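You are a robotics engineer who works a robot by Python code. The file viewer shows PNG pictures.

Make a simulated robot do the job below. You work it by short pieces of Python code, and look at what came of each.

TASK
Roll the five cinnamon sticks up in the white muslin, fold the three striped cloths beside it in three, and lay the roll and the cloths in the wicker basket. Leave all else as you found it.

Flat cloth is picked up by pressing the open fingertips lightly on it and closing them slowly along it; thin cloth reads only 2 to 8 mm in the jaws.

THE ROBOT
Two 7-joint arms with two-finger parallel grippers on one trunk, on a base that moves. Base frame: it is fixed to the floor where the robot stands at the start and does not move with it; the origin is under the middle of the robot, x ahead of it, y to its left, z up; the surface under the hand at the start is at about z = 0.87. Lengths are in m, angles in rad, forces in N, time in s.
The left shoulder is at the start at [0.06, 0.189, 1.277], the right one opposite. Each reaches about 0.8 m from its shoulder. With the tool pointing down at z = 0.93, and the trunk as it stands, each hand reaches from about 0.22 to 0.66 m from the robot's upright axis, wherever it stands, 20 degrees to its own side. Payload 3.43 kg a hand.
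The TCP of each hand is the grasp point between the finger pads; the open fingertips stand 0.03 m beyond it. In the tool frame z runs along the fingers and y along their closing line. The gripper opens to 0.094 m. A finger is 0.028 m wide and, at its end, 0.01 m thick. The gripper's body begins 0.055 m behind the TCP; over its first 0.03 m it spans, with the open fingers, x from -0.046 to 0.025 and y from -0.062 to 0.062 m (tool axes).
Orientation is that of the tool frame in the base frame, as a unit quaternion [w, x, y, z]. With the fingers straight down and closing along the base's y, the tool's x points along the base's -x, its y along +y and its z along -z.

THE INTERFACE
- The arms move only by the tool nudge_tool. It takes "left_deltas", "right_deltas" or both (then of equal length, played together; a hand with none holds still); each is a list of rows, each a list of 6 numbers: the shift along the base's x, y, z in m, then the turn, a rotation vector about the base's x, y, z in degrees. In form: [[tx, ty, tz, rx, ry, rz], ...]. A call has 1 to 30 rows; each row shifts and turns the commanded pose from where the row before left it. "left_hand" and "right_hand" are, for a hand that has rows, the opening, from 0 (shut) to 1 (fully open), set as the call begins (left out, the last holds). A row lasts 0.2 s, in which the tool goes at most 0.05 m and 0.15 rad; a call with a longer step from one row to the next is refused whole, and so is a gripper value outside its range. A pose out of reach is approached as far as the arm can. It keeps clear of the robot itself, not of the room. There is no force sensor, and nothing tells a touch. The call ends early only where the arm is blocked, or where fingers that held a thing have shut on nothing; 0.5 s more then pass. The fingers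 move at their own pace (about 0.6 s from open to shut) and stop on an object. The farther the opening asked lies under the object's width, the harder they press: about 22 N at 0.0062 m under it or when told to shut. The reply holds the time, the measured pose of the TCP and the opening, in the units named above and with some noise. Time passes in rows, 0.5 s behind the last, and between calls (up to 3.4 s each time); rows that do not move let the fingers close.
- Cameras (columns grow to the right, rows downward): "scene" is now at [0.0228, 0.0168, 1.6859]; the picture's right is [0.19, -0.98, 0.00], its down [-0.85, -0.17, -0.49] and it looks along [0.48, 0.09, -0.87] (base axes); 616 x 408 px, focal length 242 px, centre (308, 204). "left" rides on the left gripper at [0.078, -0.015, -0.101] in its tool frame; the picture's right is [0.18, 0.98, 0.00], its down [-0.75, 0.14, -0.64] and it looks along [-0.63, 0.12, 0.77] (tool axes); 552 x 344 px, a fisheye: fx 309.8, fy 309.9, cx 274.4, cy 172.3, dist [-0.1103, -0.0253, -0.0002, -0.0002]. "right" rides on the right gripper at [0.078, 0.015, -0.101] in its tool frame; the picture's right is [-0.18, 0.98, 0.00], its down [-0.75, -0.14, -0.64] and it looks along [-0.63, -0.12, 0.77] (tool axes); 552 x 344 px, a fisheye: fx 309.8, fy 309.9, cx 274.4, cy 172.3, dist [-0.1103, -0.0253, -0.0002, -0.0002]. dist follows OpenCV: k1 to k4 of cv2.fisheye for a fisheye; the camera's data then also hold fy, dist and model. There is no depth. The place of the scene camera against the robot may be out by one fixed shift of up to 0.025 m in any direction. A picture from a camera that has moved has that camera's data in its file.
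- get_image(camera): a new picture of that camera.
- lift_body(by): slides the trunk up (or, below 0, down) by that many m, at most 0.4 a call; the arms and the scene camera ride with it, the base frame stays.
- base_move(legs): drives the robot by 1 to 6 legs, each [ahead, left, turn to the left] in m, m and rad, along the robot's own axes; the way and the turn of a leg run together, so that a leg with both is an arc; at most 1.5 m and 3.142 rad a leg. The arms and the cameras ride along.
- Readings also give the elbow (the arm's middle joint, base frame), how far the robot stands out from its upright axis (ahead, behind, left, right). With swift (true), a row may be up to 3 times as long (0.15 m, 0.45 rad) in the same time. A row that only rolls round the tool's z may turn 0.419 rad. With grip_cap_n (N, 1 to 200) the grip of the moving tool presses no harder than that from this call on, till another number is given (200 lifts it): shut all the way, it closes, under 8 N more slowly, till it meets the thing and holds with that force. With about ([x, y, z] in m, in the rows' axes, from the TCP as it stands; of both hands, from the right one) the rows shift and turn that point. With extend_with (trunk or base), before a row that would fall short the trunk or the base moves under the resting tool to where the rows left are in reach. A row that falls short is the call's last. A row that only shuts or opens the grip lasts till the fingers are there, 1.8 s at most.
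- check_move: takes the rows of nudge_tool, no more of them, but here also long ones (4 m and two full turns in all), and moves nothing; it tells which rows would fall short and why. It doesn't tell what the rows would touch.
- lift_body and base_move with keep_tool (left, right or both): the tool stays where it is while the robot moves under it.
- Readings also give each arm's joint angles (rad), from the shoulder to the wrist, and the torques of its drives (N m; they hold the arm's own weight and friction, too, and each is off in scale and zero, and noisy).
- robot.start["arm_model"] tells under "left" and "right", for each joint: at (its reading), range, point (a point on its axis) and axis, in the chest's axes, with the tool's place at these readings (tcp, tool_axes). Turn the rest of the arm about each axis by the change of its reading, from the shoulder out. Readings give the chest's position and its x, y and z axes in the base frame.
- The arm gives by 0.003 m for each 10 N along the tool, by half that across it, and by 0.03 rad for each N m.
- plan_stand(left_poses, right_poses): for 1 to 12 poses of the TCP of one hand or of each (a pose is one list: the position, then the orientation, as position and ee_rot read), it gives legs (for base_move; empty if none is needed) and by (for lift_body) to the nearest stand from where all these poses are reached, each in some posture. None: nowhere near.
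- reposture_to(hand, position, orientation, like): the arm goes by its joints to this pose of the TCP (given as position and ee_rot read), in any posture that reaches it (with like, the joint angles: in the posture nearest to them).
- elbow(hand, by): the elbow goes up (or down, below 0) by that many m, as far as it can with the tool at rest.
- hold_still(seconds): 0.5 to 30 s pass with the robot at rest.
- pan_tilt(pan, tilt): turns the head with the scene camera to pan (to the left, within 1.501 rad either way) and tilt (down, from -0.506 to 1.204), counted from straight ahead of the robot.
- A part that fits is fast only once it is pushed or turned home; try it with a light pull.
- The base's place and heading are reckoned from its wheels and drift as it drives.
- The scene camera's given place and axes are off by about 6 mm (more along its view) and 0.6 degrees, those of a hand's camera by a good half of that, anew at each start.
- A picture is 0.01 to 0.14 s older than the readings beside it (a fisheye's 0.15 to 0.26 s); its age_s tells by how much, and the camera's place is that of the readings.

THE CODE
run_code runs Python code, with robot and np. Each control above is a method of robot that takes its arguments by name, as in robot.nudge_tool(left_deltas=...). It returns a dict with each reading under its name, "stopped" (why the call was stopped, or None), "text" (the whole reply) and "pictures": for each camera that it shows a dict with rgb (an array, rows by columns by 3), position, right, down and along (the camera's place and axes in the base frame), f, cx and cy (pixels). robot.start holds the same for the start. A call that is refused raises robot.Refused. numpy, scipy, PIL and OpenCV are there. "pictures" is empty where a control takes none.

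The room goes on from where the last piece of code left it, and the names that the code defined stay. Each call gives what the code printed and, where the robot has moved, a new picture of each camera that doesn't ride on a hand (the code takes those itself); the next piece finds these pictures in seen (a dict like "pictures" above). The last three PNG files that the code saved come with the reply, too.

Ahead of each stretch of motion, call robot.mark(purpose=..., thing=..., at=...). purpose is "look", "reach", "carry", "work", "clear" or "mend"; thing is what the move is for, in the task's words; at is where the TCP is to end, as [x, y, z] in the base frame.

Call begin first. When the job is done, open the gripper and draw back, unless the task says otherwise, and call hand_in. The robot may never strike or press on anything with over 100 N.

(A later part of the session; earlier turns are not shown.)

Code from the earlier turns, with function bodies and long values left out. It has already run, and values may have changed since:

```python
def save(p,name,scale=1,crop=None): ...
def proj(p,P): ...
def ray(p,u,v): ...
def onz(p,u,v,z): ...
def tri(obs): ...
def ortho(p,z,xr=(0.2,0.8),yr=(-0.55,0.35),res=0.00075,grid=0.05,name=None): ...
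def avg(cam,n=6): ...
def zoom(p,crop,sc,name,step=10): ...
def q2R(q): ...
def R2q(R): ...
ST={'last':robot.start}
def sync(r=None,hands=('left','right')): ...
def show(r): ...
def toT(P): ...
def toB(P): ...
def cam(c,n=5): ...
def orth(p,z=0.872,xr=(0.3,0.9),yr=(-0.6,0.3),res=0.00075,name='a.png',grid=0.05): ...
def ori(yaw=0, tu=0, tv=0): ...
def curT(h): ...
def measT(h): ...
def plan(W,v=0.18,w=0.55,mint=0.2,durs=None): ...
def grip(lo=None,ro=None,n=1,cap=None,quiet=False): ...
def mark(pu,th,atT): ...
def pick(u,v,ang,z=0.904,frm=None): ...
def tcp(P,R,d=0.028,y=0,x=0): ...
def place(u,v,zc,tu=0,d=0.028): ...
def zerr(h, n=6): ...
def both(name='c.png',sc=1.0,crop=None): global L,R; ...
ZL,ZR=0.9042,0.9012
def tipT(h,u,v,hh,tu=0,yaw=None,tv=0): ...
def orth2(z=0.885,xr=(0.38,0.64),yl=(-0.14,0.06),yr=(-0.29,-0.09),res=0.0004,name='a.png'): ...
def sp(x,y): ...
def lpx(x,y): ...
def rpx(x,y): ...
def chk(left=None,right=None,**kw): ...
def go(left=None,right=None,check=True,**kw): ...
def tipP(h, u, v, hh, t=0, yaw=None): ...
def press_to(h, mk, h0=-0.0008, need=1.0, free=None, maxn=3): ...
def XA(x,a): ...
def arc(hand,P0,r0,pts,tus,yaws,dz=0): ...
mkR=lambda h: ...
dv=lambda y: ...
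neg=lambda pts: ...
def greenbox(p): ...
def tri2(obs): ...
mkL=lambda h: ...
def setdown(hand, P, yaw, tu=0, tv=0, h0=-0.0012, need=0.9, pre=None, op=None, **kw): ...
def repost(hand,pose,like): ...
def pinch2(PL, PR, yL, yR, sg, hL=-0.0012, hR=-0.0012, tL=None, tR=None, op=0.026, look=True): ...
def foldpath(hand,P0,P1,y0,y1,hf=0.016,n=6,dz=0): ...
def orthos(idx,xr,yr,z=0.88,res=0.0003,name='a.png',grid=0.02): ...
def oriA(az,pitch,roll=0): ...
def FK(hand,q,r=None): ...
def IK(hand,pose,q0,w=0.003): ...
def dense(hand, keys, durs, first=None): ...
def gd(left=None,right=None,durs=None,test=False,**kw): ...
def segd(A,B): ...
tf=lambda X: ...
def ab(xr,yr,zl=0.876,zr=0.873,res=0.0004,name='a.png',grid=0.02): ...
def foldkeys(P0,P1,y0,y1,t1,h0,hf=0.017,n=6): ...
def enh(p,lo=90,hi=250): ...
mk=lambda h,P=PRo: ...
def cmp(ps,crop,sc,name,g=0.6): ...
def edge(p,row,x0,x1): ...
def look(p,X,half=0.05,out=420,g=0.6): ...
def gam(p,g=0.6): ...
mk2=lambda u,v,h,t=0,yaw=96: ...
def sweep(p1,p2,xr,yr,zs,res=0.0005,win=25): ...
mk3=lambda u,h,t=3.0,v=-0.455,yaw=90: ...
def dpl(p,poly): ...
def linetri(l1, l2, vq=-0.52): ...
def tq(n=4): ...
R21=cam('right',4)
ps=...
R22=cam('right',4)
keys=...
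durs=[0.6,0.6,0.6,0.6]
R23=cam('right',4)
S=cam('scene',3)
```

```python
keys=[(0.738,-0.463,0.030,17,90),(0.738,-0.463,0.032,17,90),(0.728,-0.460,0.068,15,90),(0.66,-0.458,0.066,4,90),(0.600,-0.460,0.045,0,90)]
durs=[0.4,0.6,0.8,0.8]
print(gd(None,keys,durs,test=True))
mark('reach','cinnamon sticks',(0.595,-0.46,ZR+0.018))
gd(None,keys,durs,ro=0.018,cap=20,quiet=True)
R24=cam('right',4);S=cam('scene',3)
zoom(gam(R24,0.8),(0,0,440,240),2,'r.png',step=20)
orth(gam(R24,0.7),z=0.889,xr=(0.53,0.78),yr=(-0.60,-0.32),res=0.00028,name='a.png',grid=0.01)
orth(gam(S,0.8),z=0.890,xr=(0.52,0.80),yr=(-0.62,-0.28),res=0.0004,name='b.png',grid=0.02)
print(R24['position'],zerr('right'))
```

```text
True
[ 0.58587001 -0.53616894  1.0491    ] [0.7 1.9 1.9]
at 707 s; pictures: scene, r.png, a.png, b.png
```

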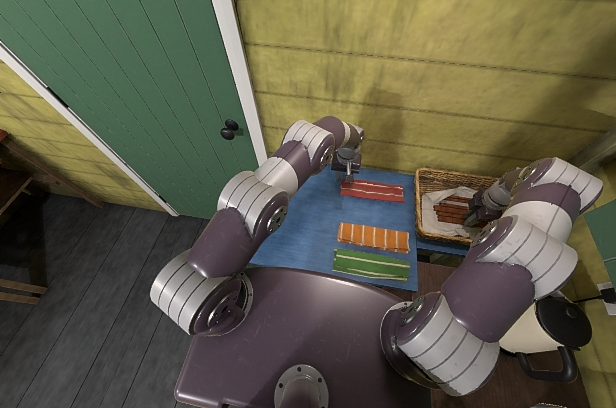

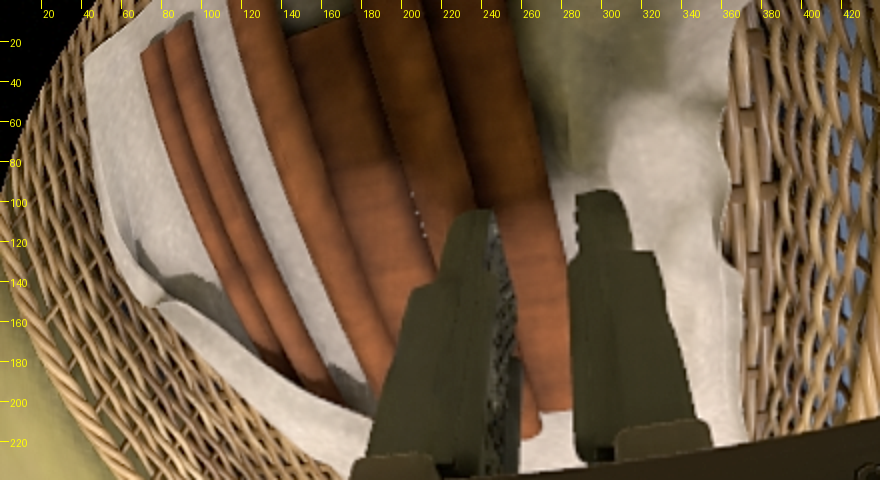

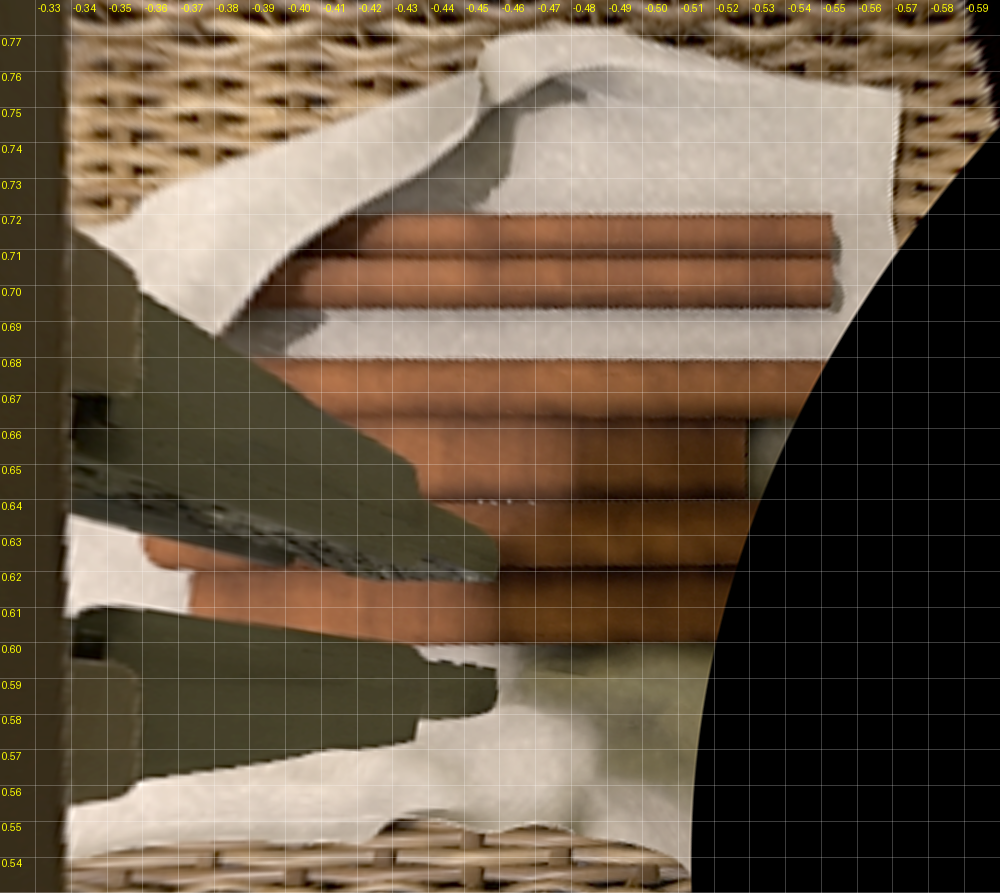

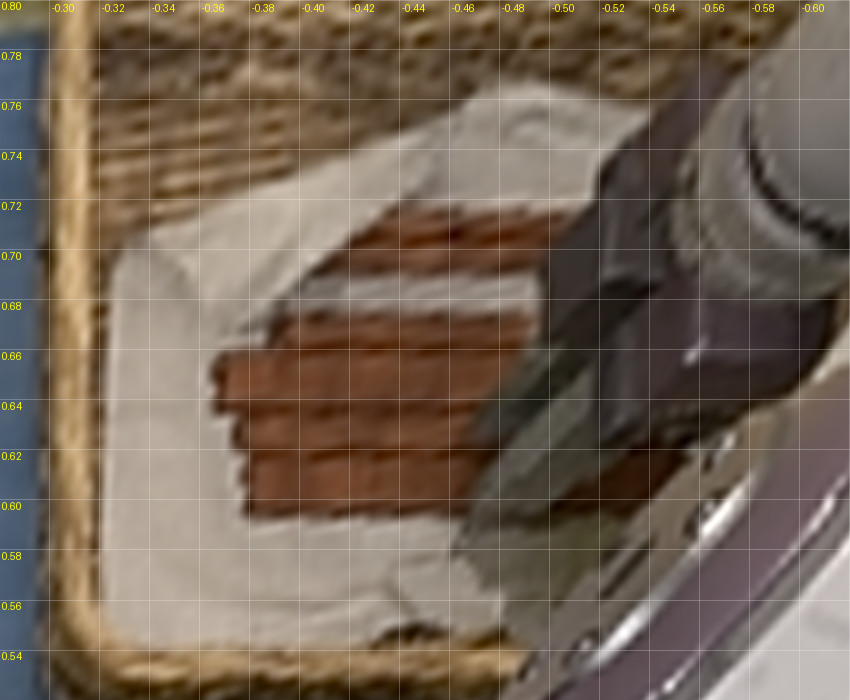

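```python
ps=[tipT('right',0.5895,-0.461,0.026,0,90,0),tipT('right',0.5895,-0.461,0.0172,0,90,0)]
go(right=ps,durs=[0.6,0.6],quiet=True)
print(zerr('right'),tq())
R25=cam('right',4)
orth(gam(R25,0.6),z=0.889,xr=(0.53,0.73),yr=(-0.60,-0.36),res=0.00025,name='a.png',grid=0.01)
```

```text
[0.4 1.5 2.2] [ -0.04 -14.03 -10.94  -3.49   0.08   0.05   0.14]
at 708 s; pictures: scene, a.png
```

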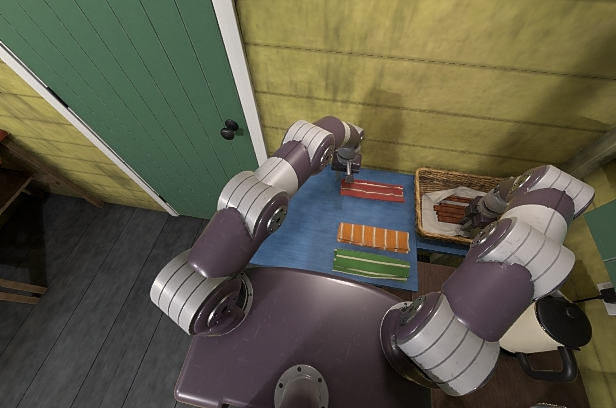

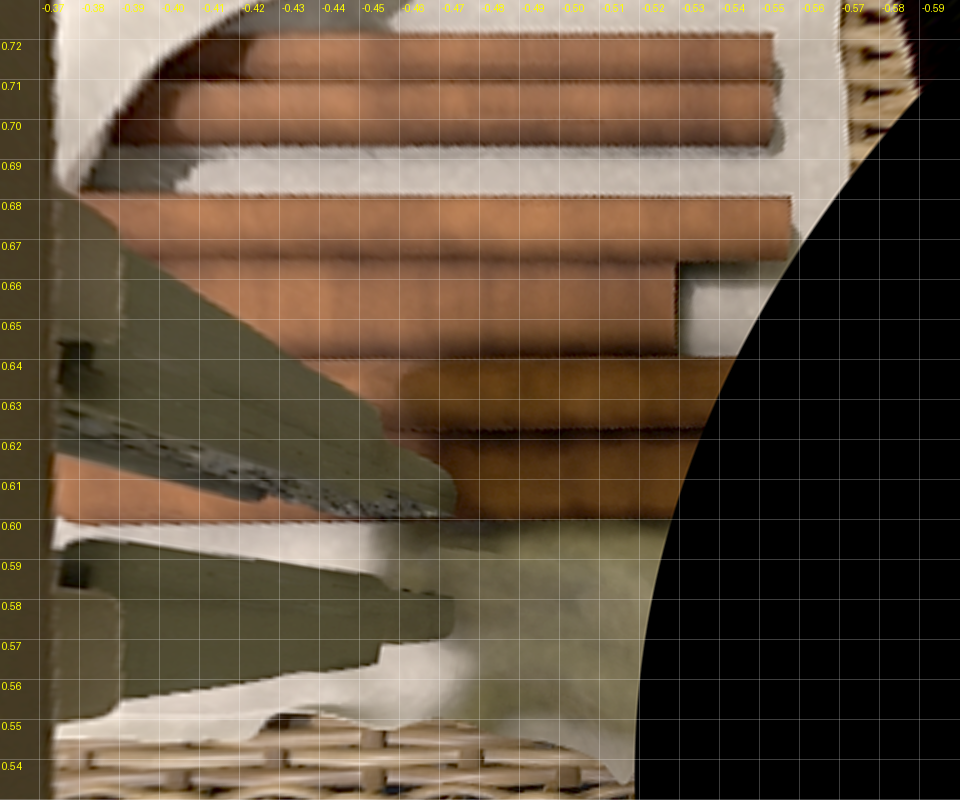

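```python
mark('mend','cinnamon sticks',(0.57,-0.461,ZR+0.016))
ps=[tipT('right',0.5905,-0.461,0.0158,0,90,0),tipT('right',0.580,-0.461,0.0158,0,90,0)]
go(right=ps,durs=[0.4,0.8],quiet=True)
print(zerr('right'),tq())
R26=cam('right',4)
orth(gam(R26,0.6),z=0.889,xr=(0.53,0.73),yr=(-0.60,-0.36),res=0.00025,name='a.png',grid=0.01)
```

```text
[1.4 1.4 3.8] [  1.06 -12.15  -8.29  -1.92  -0.08   0.23   0.05]
at 710 s; pictures: scene, a.png
```

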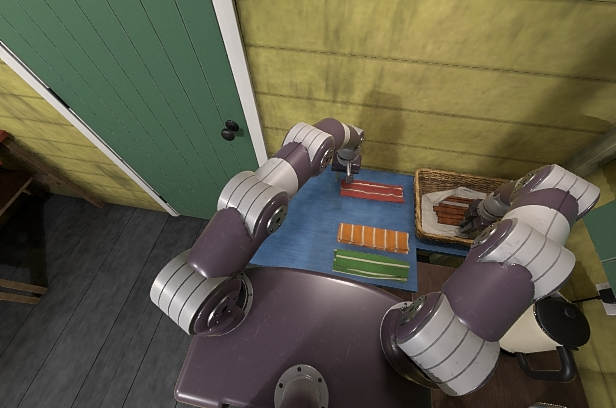

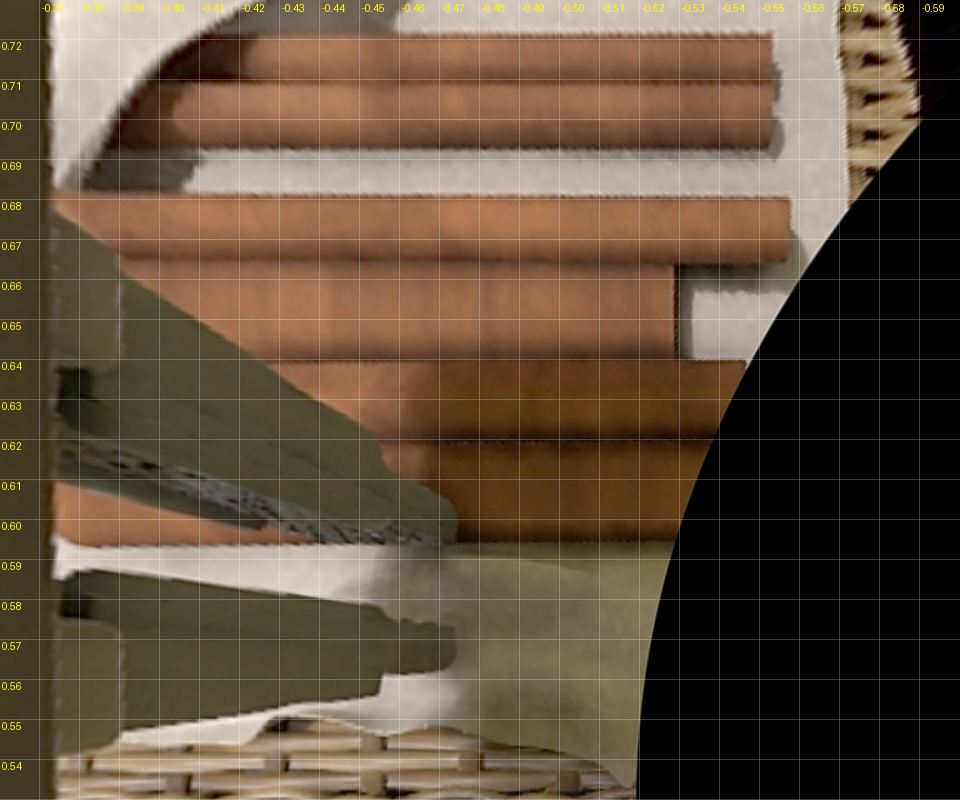

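```python
ps=[tipT('right',0.563,-0.461,0.0163,0,90,0)]
go(right=ps,durs=[1.2],quiet=True)
print(zerr('right'),tq())
R26=cam('right',4)
orth(gam(R26,0.6),z=0.886,xr=(0.53,0.73),yr=(-0.60,-0.36),res=0.00025,name='a.png',grid=0.01)
```

```text
[1.  0.6 1.1] [  0.56 -15.15 -10.44  -3.28  -0.02  -0.12   0.14]
at 712 s; pictures: scene, a.png
```

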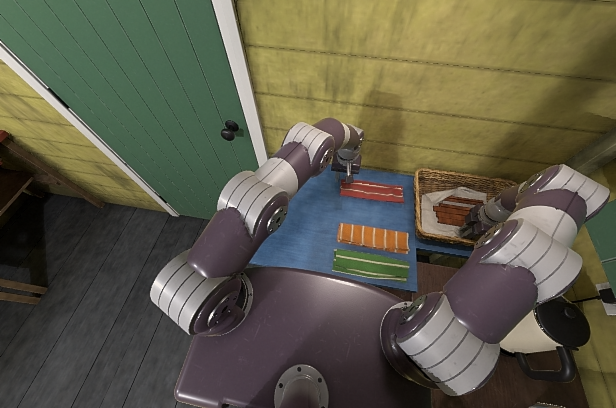

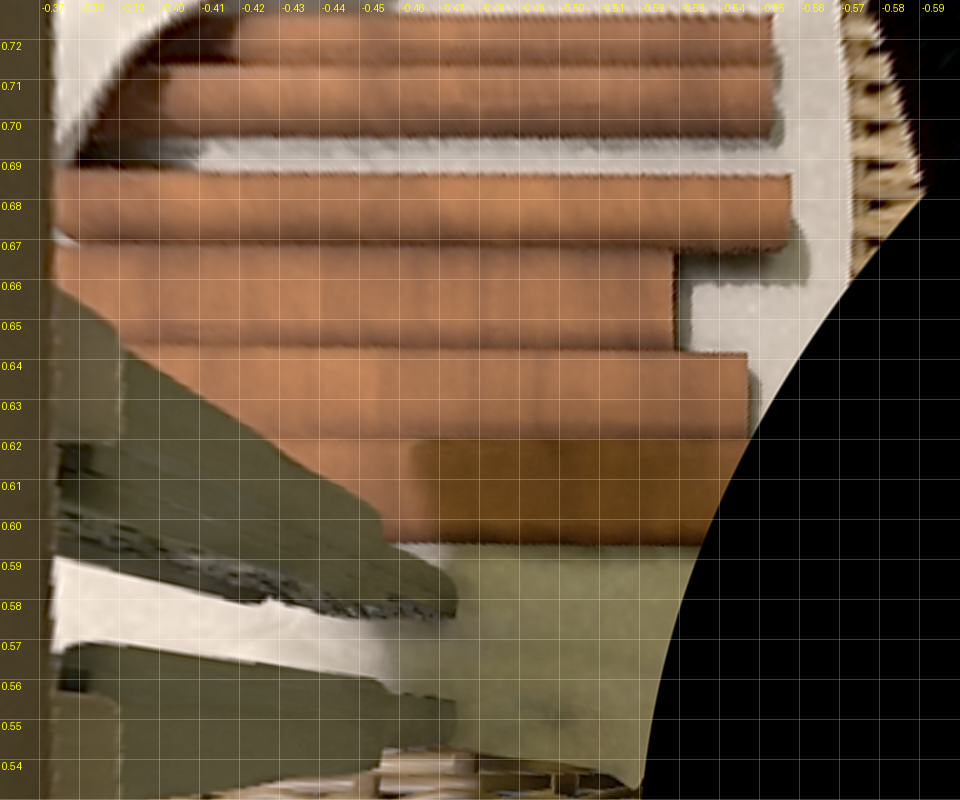

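```python
ps=[tipT('right',0.570,-0.461,0.025,0,90,0),tipT('right',0.592,-0.461,0.025,0,90,0),tipT('right',0.5925,-0.461,0.0163,0,90,0),tipT('right',0.5925,-0.461,0.0163,0,90,0),tipT('right',0.573,-0.461,0.0163,0,90,0)]
go(right=ps,durs=[0.4,0.4,0.6,0.2,1.2],quiet=True)
print(zerr('right'),tq())
R26=cam('right',4)
orth(gam(R26,0.6),z=0.886,xr=(0.53,0.73),yr=(-0.60,-0.36),res=0.00025,name='a.png',grid=0.01)
```

```text
[1.1 1.3 2.9] [  0.32 -12.83  -8.72  -2.57  -0.12   0.25   0.11]
at 715 s; pictures: scene, a.png
```

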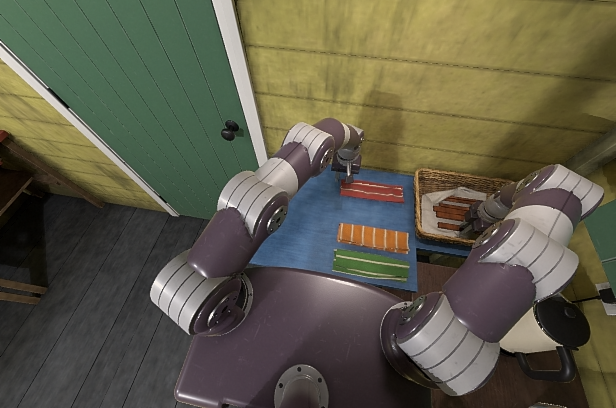

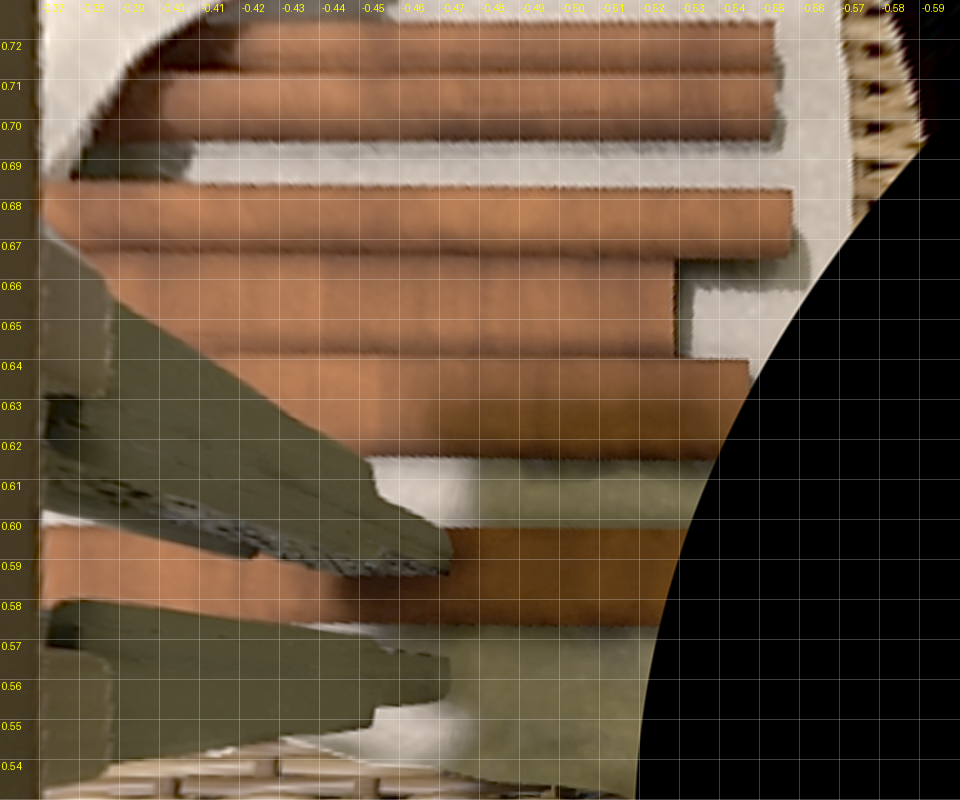

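```python
p=tipT('right',0.704,-0.470,0.012,3,90,-15)
print(p[0], p[1].apply([0,0,1]) if hasattr(p[1],'apply') else p[1])
ps=[tipT('right',0.574,-0.461,0.030,0,90,0),tipT('right',0.62,-0.464,0.050,1,90,-5),tipT('right',0.695,-0.469,0.048,3,90,-14),tipT('right',0.704,-0.470,0.030,3,90,-15.5),tipT('right',0.704,-0.470,0.011,3,90,-15.5)]
d=[0.4,0.6,0.8,0.4,0.6]
print(chk(right=ps,durs=d))
```

```text
[ 0.70242992 -0.46224607  0.91213806] [ 0.05233596 -0.25846434 -0.96460206]
True
at 715 s; pictures: scene
```

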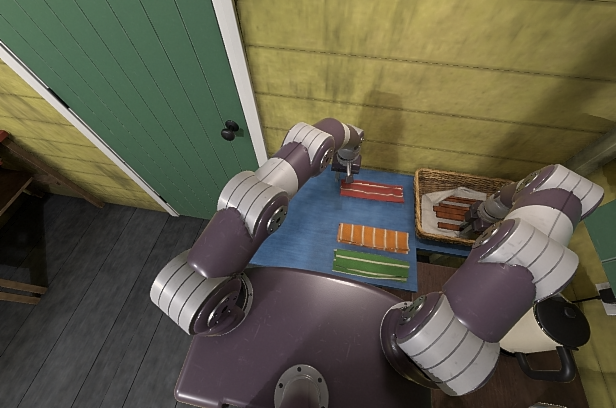

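```python
mark('reach','cinnamon sticks',(0.703,-0.463,ZR+0.011))
go(right=ps[:1],durs=d[:1],quiet=True)
go(right=ps[1:4],durs=d[1:4],ro=0.027,cap=20)
print(zerr('right'))
R27=cam('right',4)
zoom(gam(R27,0.7),(120,0,450,240),3,'r.png',step=10)
orth(gam(R27,0.6),z=0.885,xr=(0.60,0.78),yr=(-0.60,-0.36),res=0.00025,name='a.png',grid=0.01)
print(R27['position'])
```

```text
t 718.1 stopped None
left [0.6852 0.0663 0.9636] err mm [-0.2 -0.3 -0.6] deg [-0.1  0.1 -0.1] open 0.0342 q [-0.4   1.25  0.18  0.86  0.    0.79  0.4 ] tau [0.09, -16.76, -9.47, -6.04, -0.03, 0.03, 0.17]
right [ 0.7504 -0.3798  0.9305] err mm [ 0.2 -0.3  0.4] deg [ 0.1  0.2 -0.3] open 0.0266 q [ 0.42  1.59 -0.02  0.57 -0.3   0.86 -1.83] tau [0.47, -16.67, -11.7, -5.01, -0.23, -0.18, 0.15]
[2.  0.7 1.2]
[ 0.68427178 -0.50993973  1.0486    ]
at 718 s; pictures: scene, r.png, a.png
```

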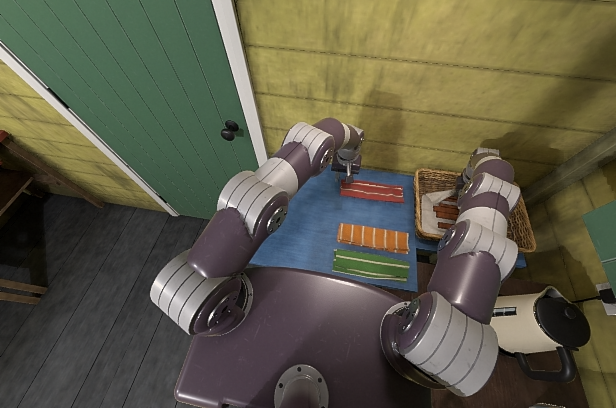

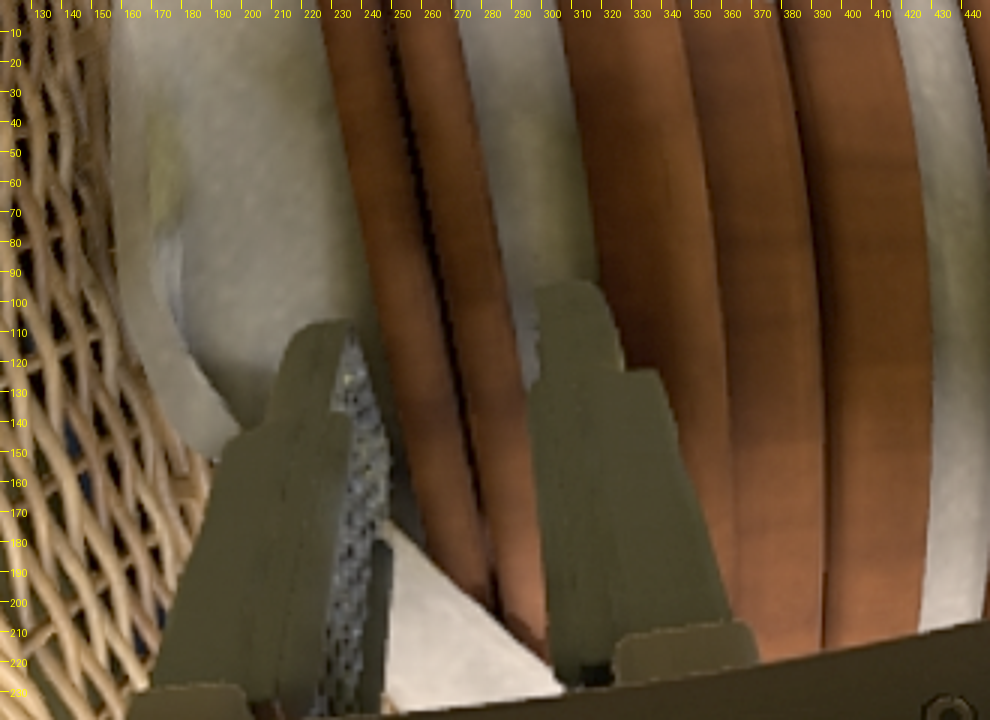

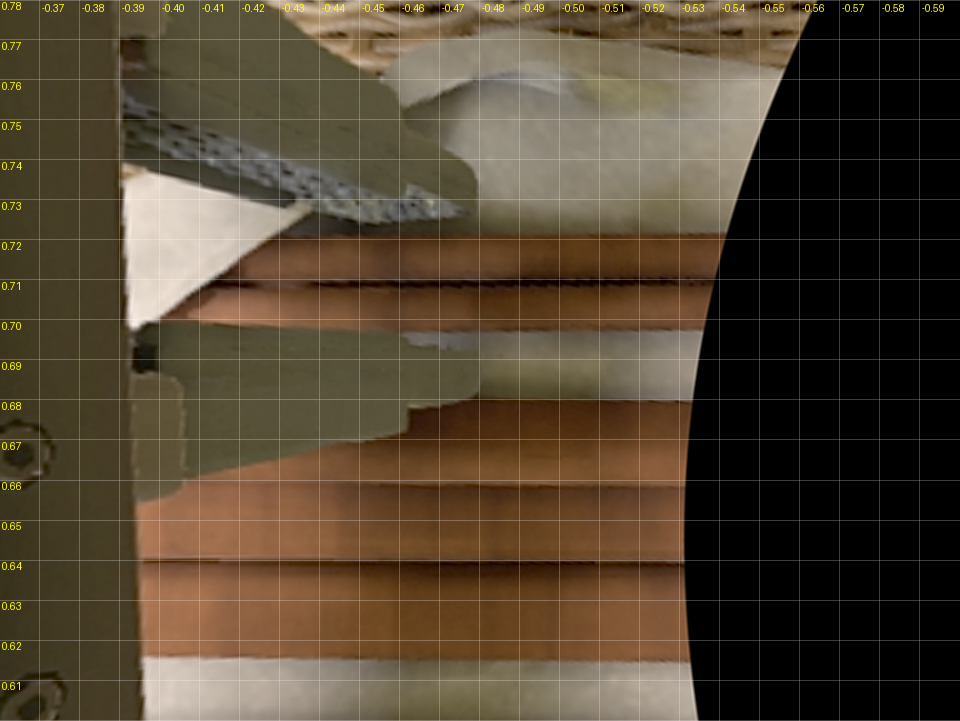

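```python
ps=[tipT('right',0.706,-0.474,0.021,3,90,-16),tipT('right',0.706,-0.474,0.0108,3,90,-16)]
print(chk(right=ps,durs=[0.4,0.4]))
go(right=ps,durs=[0.4,0.4],quiet=True)
print(zerr('right'),tq())
grip(ro=0.012,n=4,cap=8,quiet=True)
print(ST['last']['right_opening'],zerr('right'),tq())
R28=cam('right',4)
zoom(gam(R28,0.7),(120,0,450,240),3,'r.png',step=10)
```

```text
True
[2.5 0.6 1.4] [  0.42 -14.72 -11.76  -4.69  -0.17  -0.12   0.14]
0.0232 [3.2 1.2 1.8] [  0.3  -15.91 -12.41  -4.51  -0.16  -0.04   0.14]
at 724 s; pictures: scene, r.png
```

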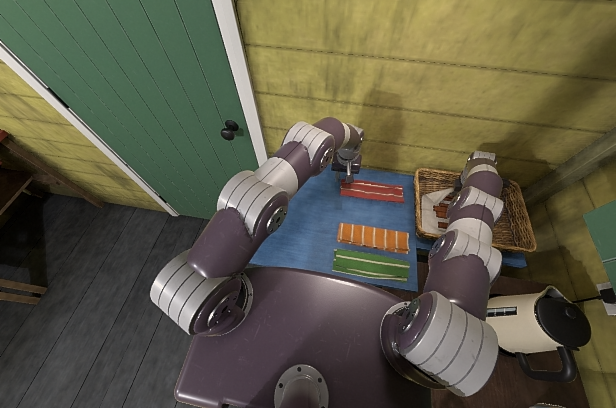

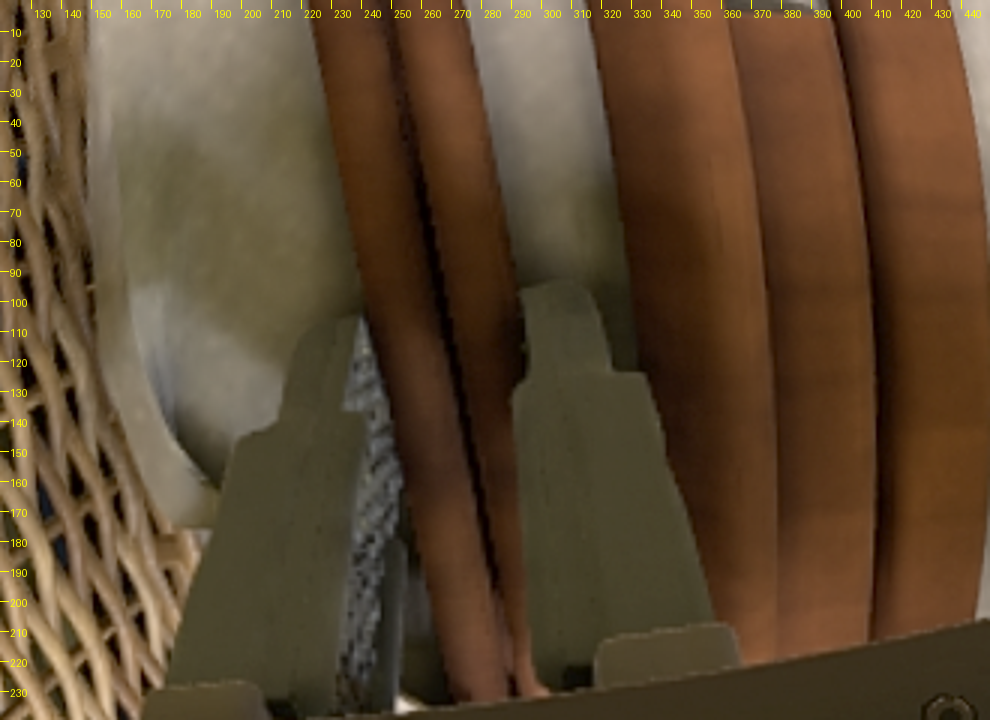

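```python
mark('carry','cinnamon sticks',(0.632,-0.453,ZR+0.023))
ps=[tipT('right',0.703,-0.478,0.024,3,90,-16),tipT('right',0.690,-0.479,0.040,3,90,-16),tipT('right',0.650,-0.470,0.042,3,90,-16),tipT('right',0.633,-0.462,0.031,3,90,-16)]
d=[0.6,0.4,0.6,0.6]
print(chk(right=ps,durs=d))
go(right=ps,durs=d,quiet=True)
print(ST['last']['right_opening'],zerr('right'),tq())
R29=cam('right',4);S=cam('scene',3)
zoom(gam(R29,0.7),(60,0,450,240),3,'r.png',step=10)
orth(gam(R29,0.6),z=0.892,xr=(0.56,0.78),yr=(-0.60,-0.34),res=0.00025,name='a.png',grid=0.01)
orth(gam(S,0.8),z=0.890,xr=(0.52,0.80),yr=(-0.62,-0.28),res=0.0004,name='b.png',grid=0.02)
print(R29['position'])
```

```text
True
0.0232 [1.6 0.8 1.2] [  0.33 -15.65 -11.3   -4.35  -0.11  -0.11   0.11]
[ 0.61288177 -0.50049746  1.0499    ]
at 726 s; pictures: scene, r.png, a.png, b.png
```

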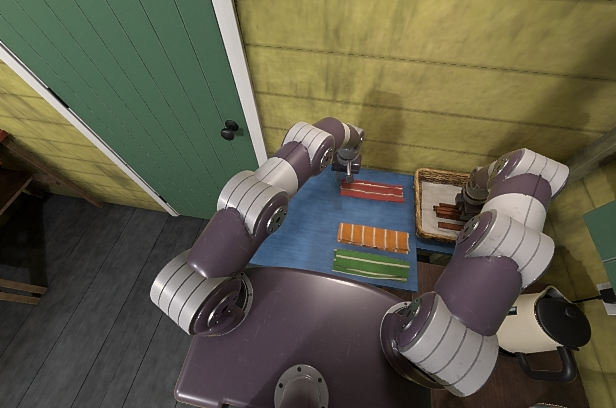

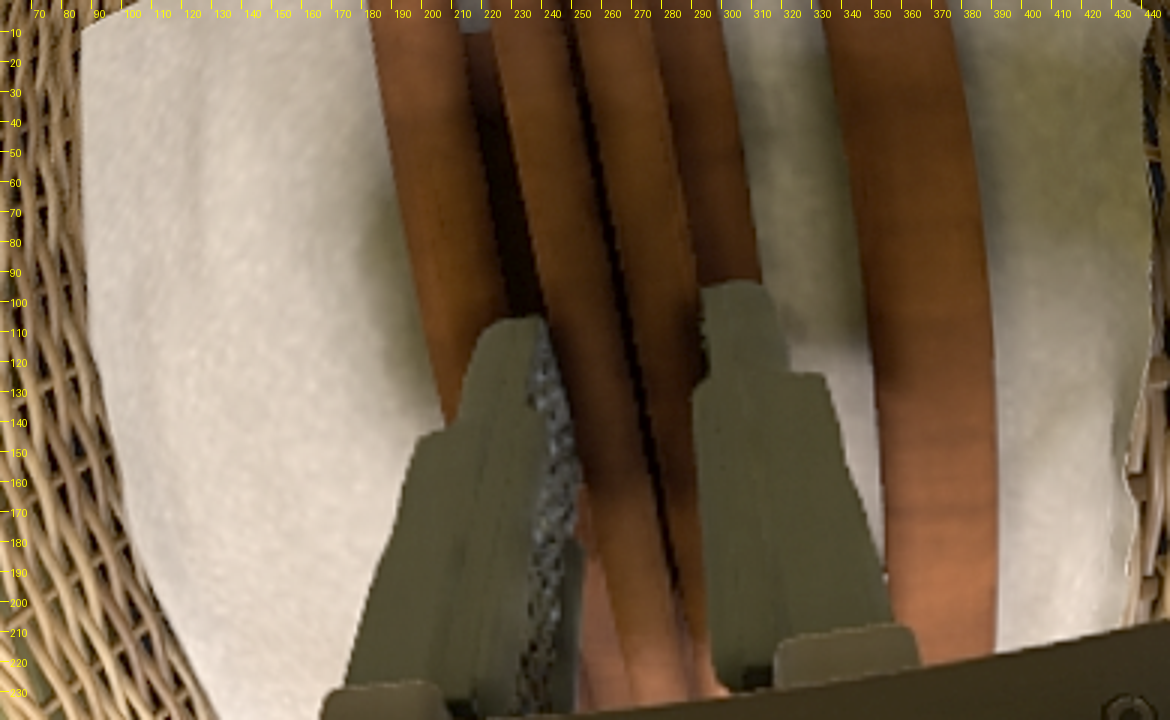

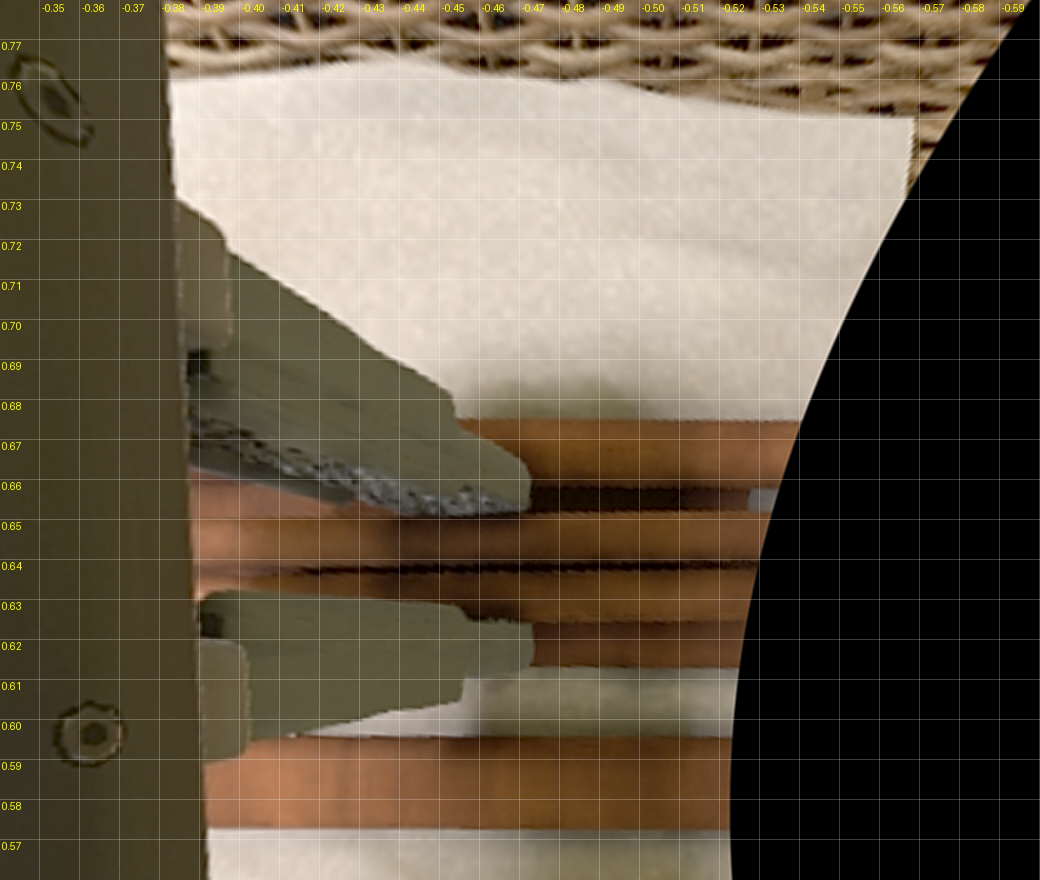

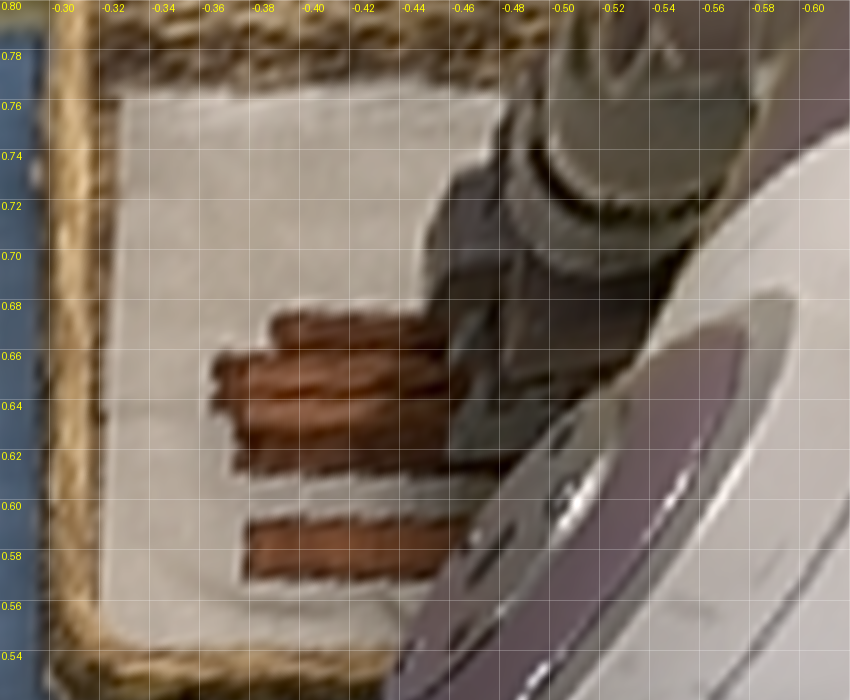

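```python
ps=[tipT('right',0.628,-0.462,0.0275,3,90,-16),tipT('right',0.628,-0.462,0.0232,3,90,-16),tipT('right',0.6345,-0.462,0.0228,3,90,-16)]
go(right=ps,durs=[0.4,0.4,0.6],quiet=True)
print(ST['last']['right_opening'],zerr('right'),tq())
grip(ro=0.031,n=2,cap=8,quiet=True)
print(ST['last']['right_opening'],zerr('right'),tq())
R30=cam('right',4)
zoom(gam(R30,0.7),(60,0,450,240),3,'r.png',step=10)
orth(gam(R30,0.6),z=0.890,xr=(0.56,0.78),yr=(-0.60,-0.34),res=0.00025,name='a.png',grid=0.01)
```

```text
0.0232 [0.2 1.2 1.2] [  0.43 -14.12 -10.4   -3.34  -0.02  -0.15   0.11]
0.0311 [1.1 0.8 0.5] [  0.72 -15.48 -11.03  -3.78  -0.08  -0.19   0.09]
at 730 s; pictures: scene, r.png, a.png
```

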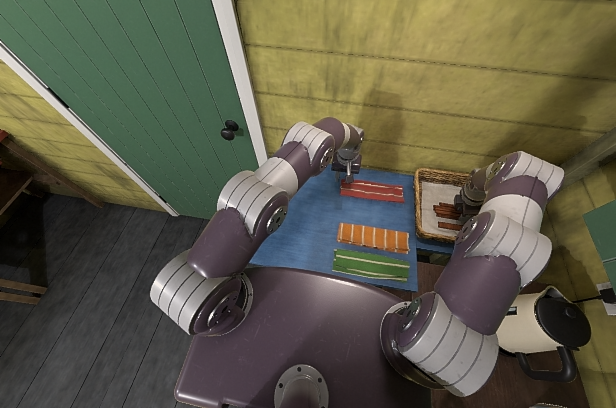

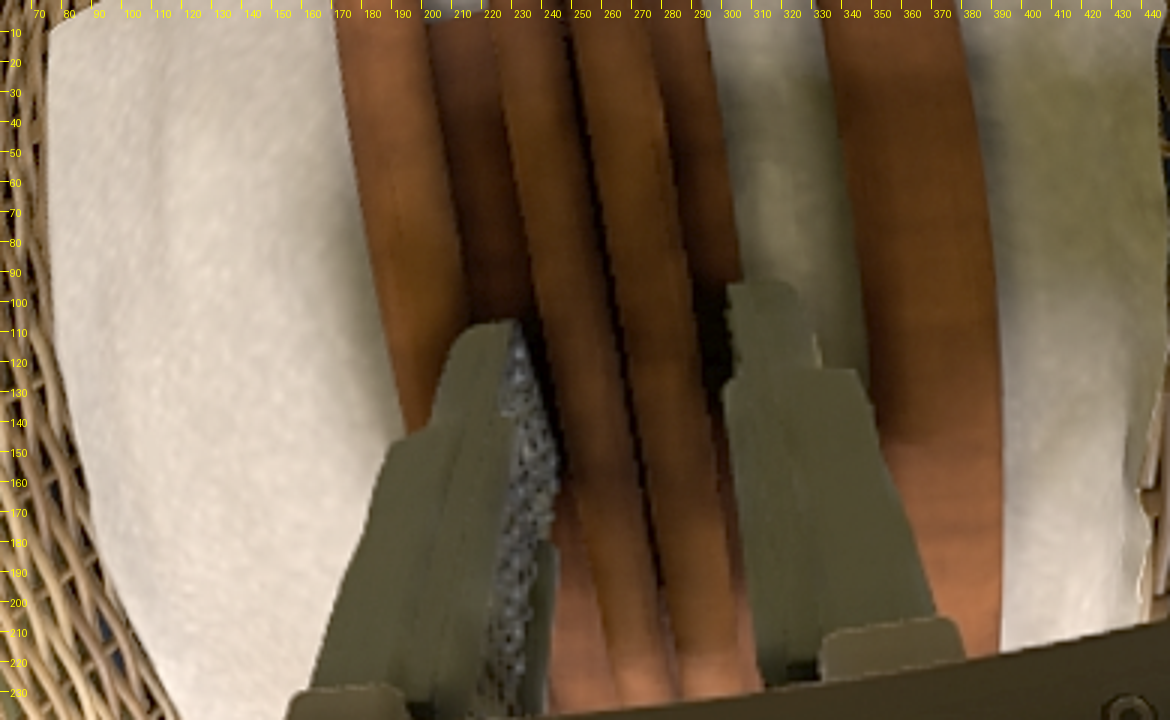

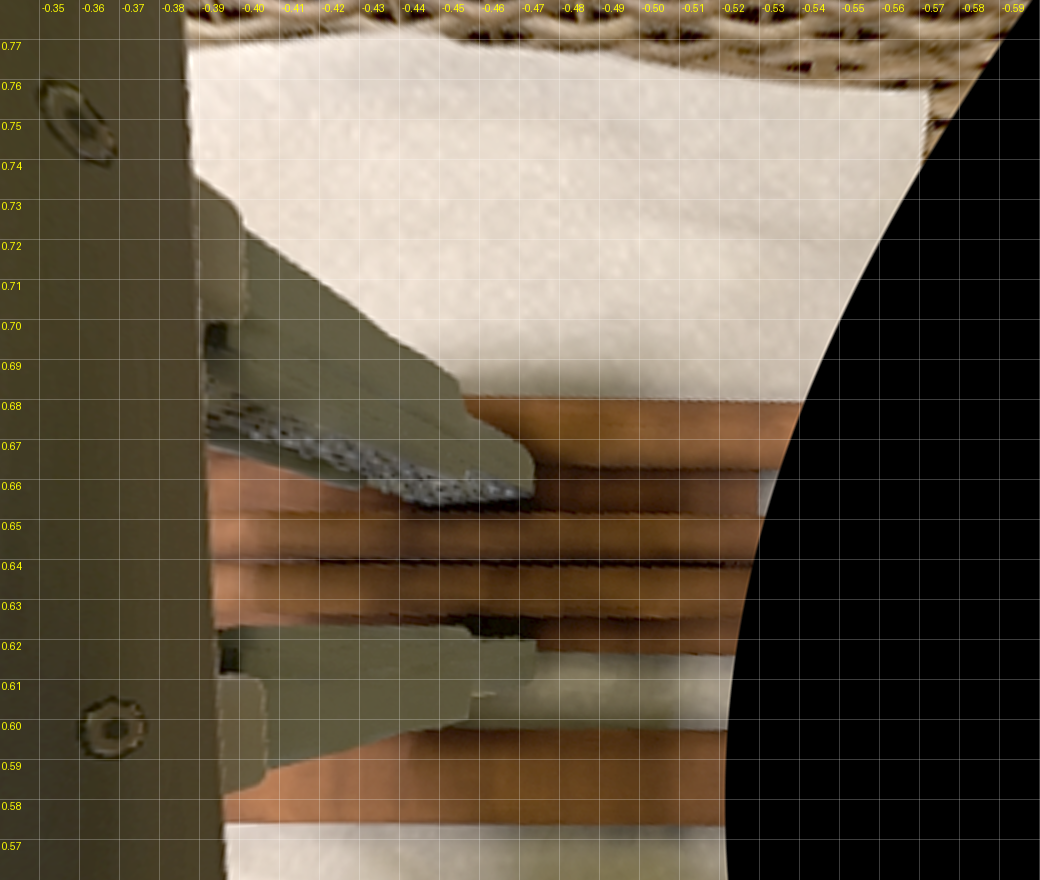

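```python
go(right=[tipT('right',0.6345,-0.464,0.0200,1,90,-16)],durs=[0.4],quiet=True)
print(zerr('right'),tq())
go(right=[tipT('right',0.6355,-0.464,0.0195,1,90,-16)],durs=[0.6],ro=0.044,cap=6,quiet=True)
print(ST['last']['right_opening'],zerr('right'),tq())
R30=cam('right',4)
zoom(gam(R30,0.7),(60,0,450,240),3,'r.png',step=10)
orth(gam(R30,0.6),z=0.890,xr=(0.56,0.78),yr=(-0.60,-0.34),res=0.00025,name='a.png',grid=0.01)
```

```text
[1.3 1.4 2.2] [  0.32 -12.97  -9.82  -3.2   -0.03   0.07   0.1 ]
0.0445 [1.2 0.5 2.3] [  0.66 -12.97  -8.84  -2.59  -0.18   0.17   0.12]
at 732 s; pictures: scene, r.png, a.png
```

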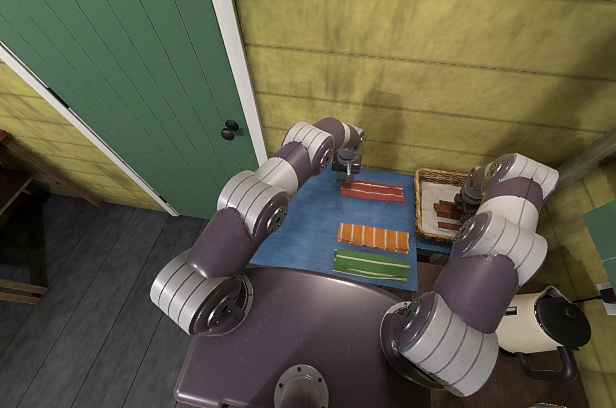

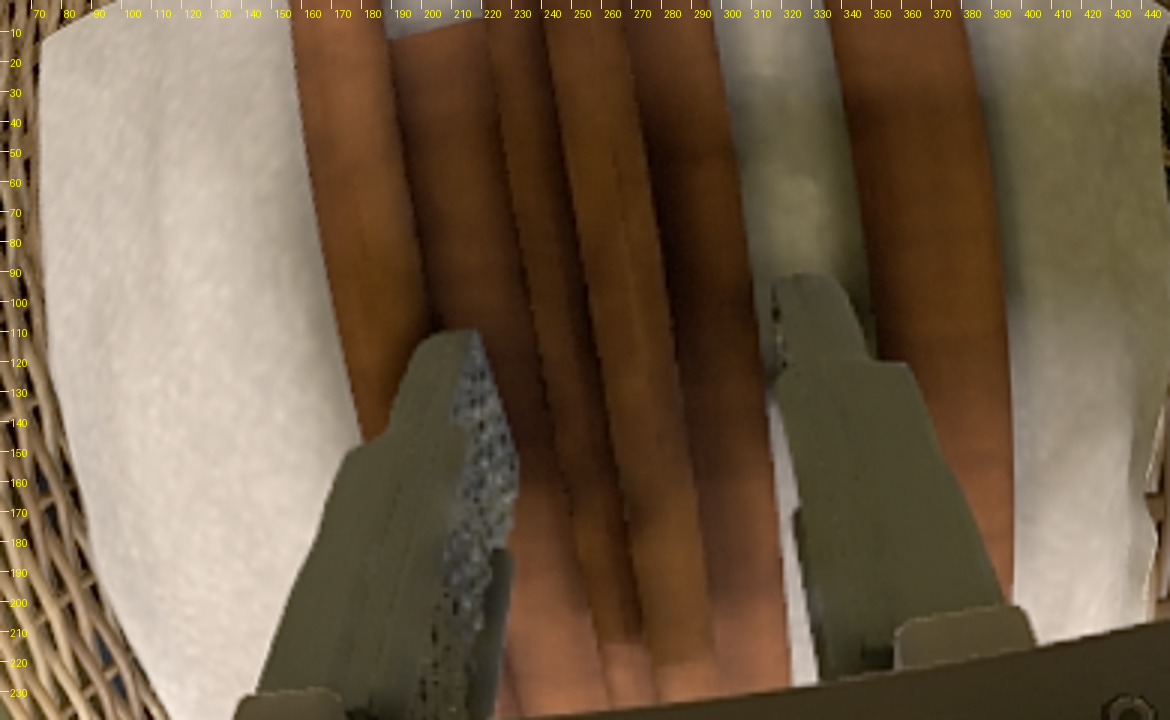

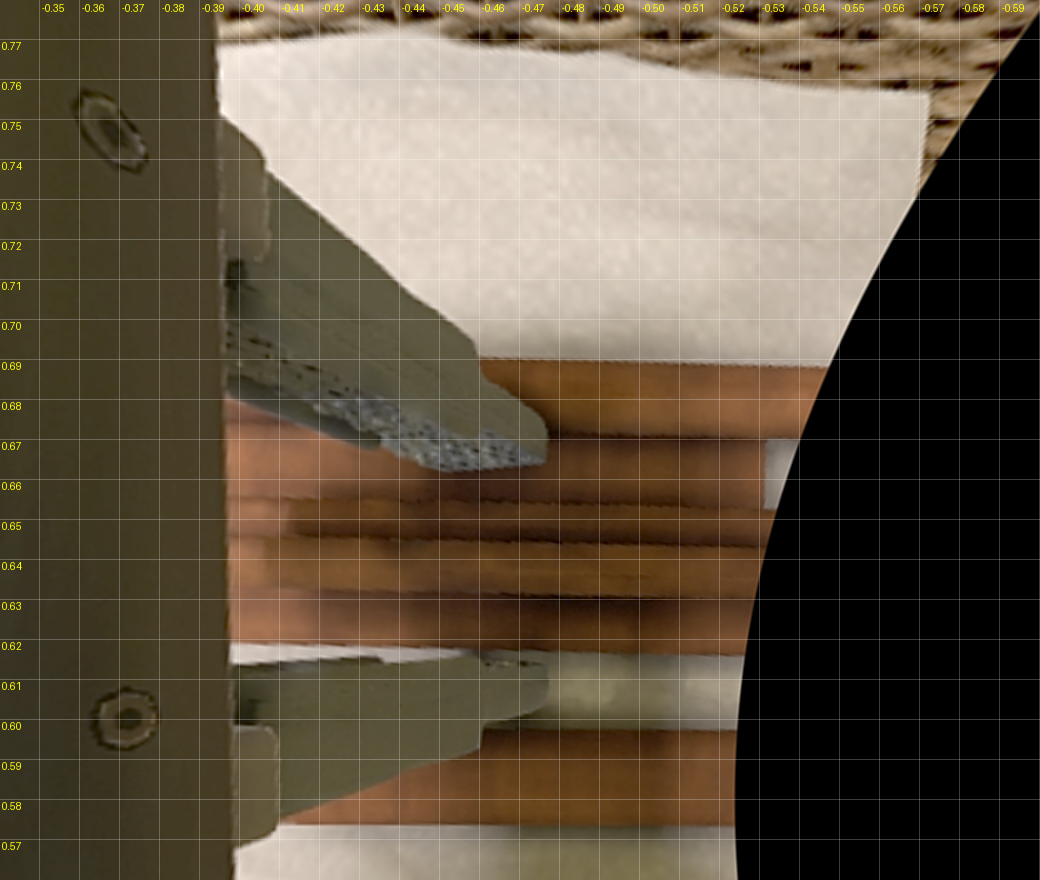

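```python
mark('reach','cinnamon sticks',(0.584,-0.461,ZR+0.0085))
go(right=[tipT('right',0.6355,-0.464,0.040,1,90,-13)],durs=[0.4],quiet=True)
ps=[tipT('right',0.605,-0.462,0.043,0,90,-5),tipT('right',0.584,-0.461,0.026,0,90,0)]
print(chk(right=ps,durs=[0.6,0.6]))
go(right=ps,durs=[0.6,0.6],ro=0.029,cap=20,quiet=True)
print(ST['last']['right_opening'],zerr('right'),tq())
R31=cam('right',4)
zoom(gam(R31,0.7),(0,0,400,240),3,'r.png',step=10)
orth(gam(R31,0.6),z=0.888,xr=(0.52,0.78),yr=(-0.60,-0.34),res=0.00028,name='a.png',grid=0.01)
print(R31['position'])
```

```text
True
0.0293 [1.3 1.3 0.7] [  0.29 -14.67 -11.42  -3.86   0.05   0.03   0.1 ]
[ 0.57048218 -0.53783772  1.0289    ]
at 734 s; pictures: scene, r.png, a.png
```

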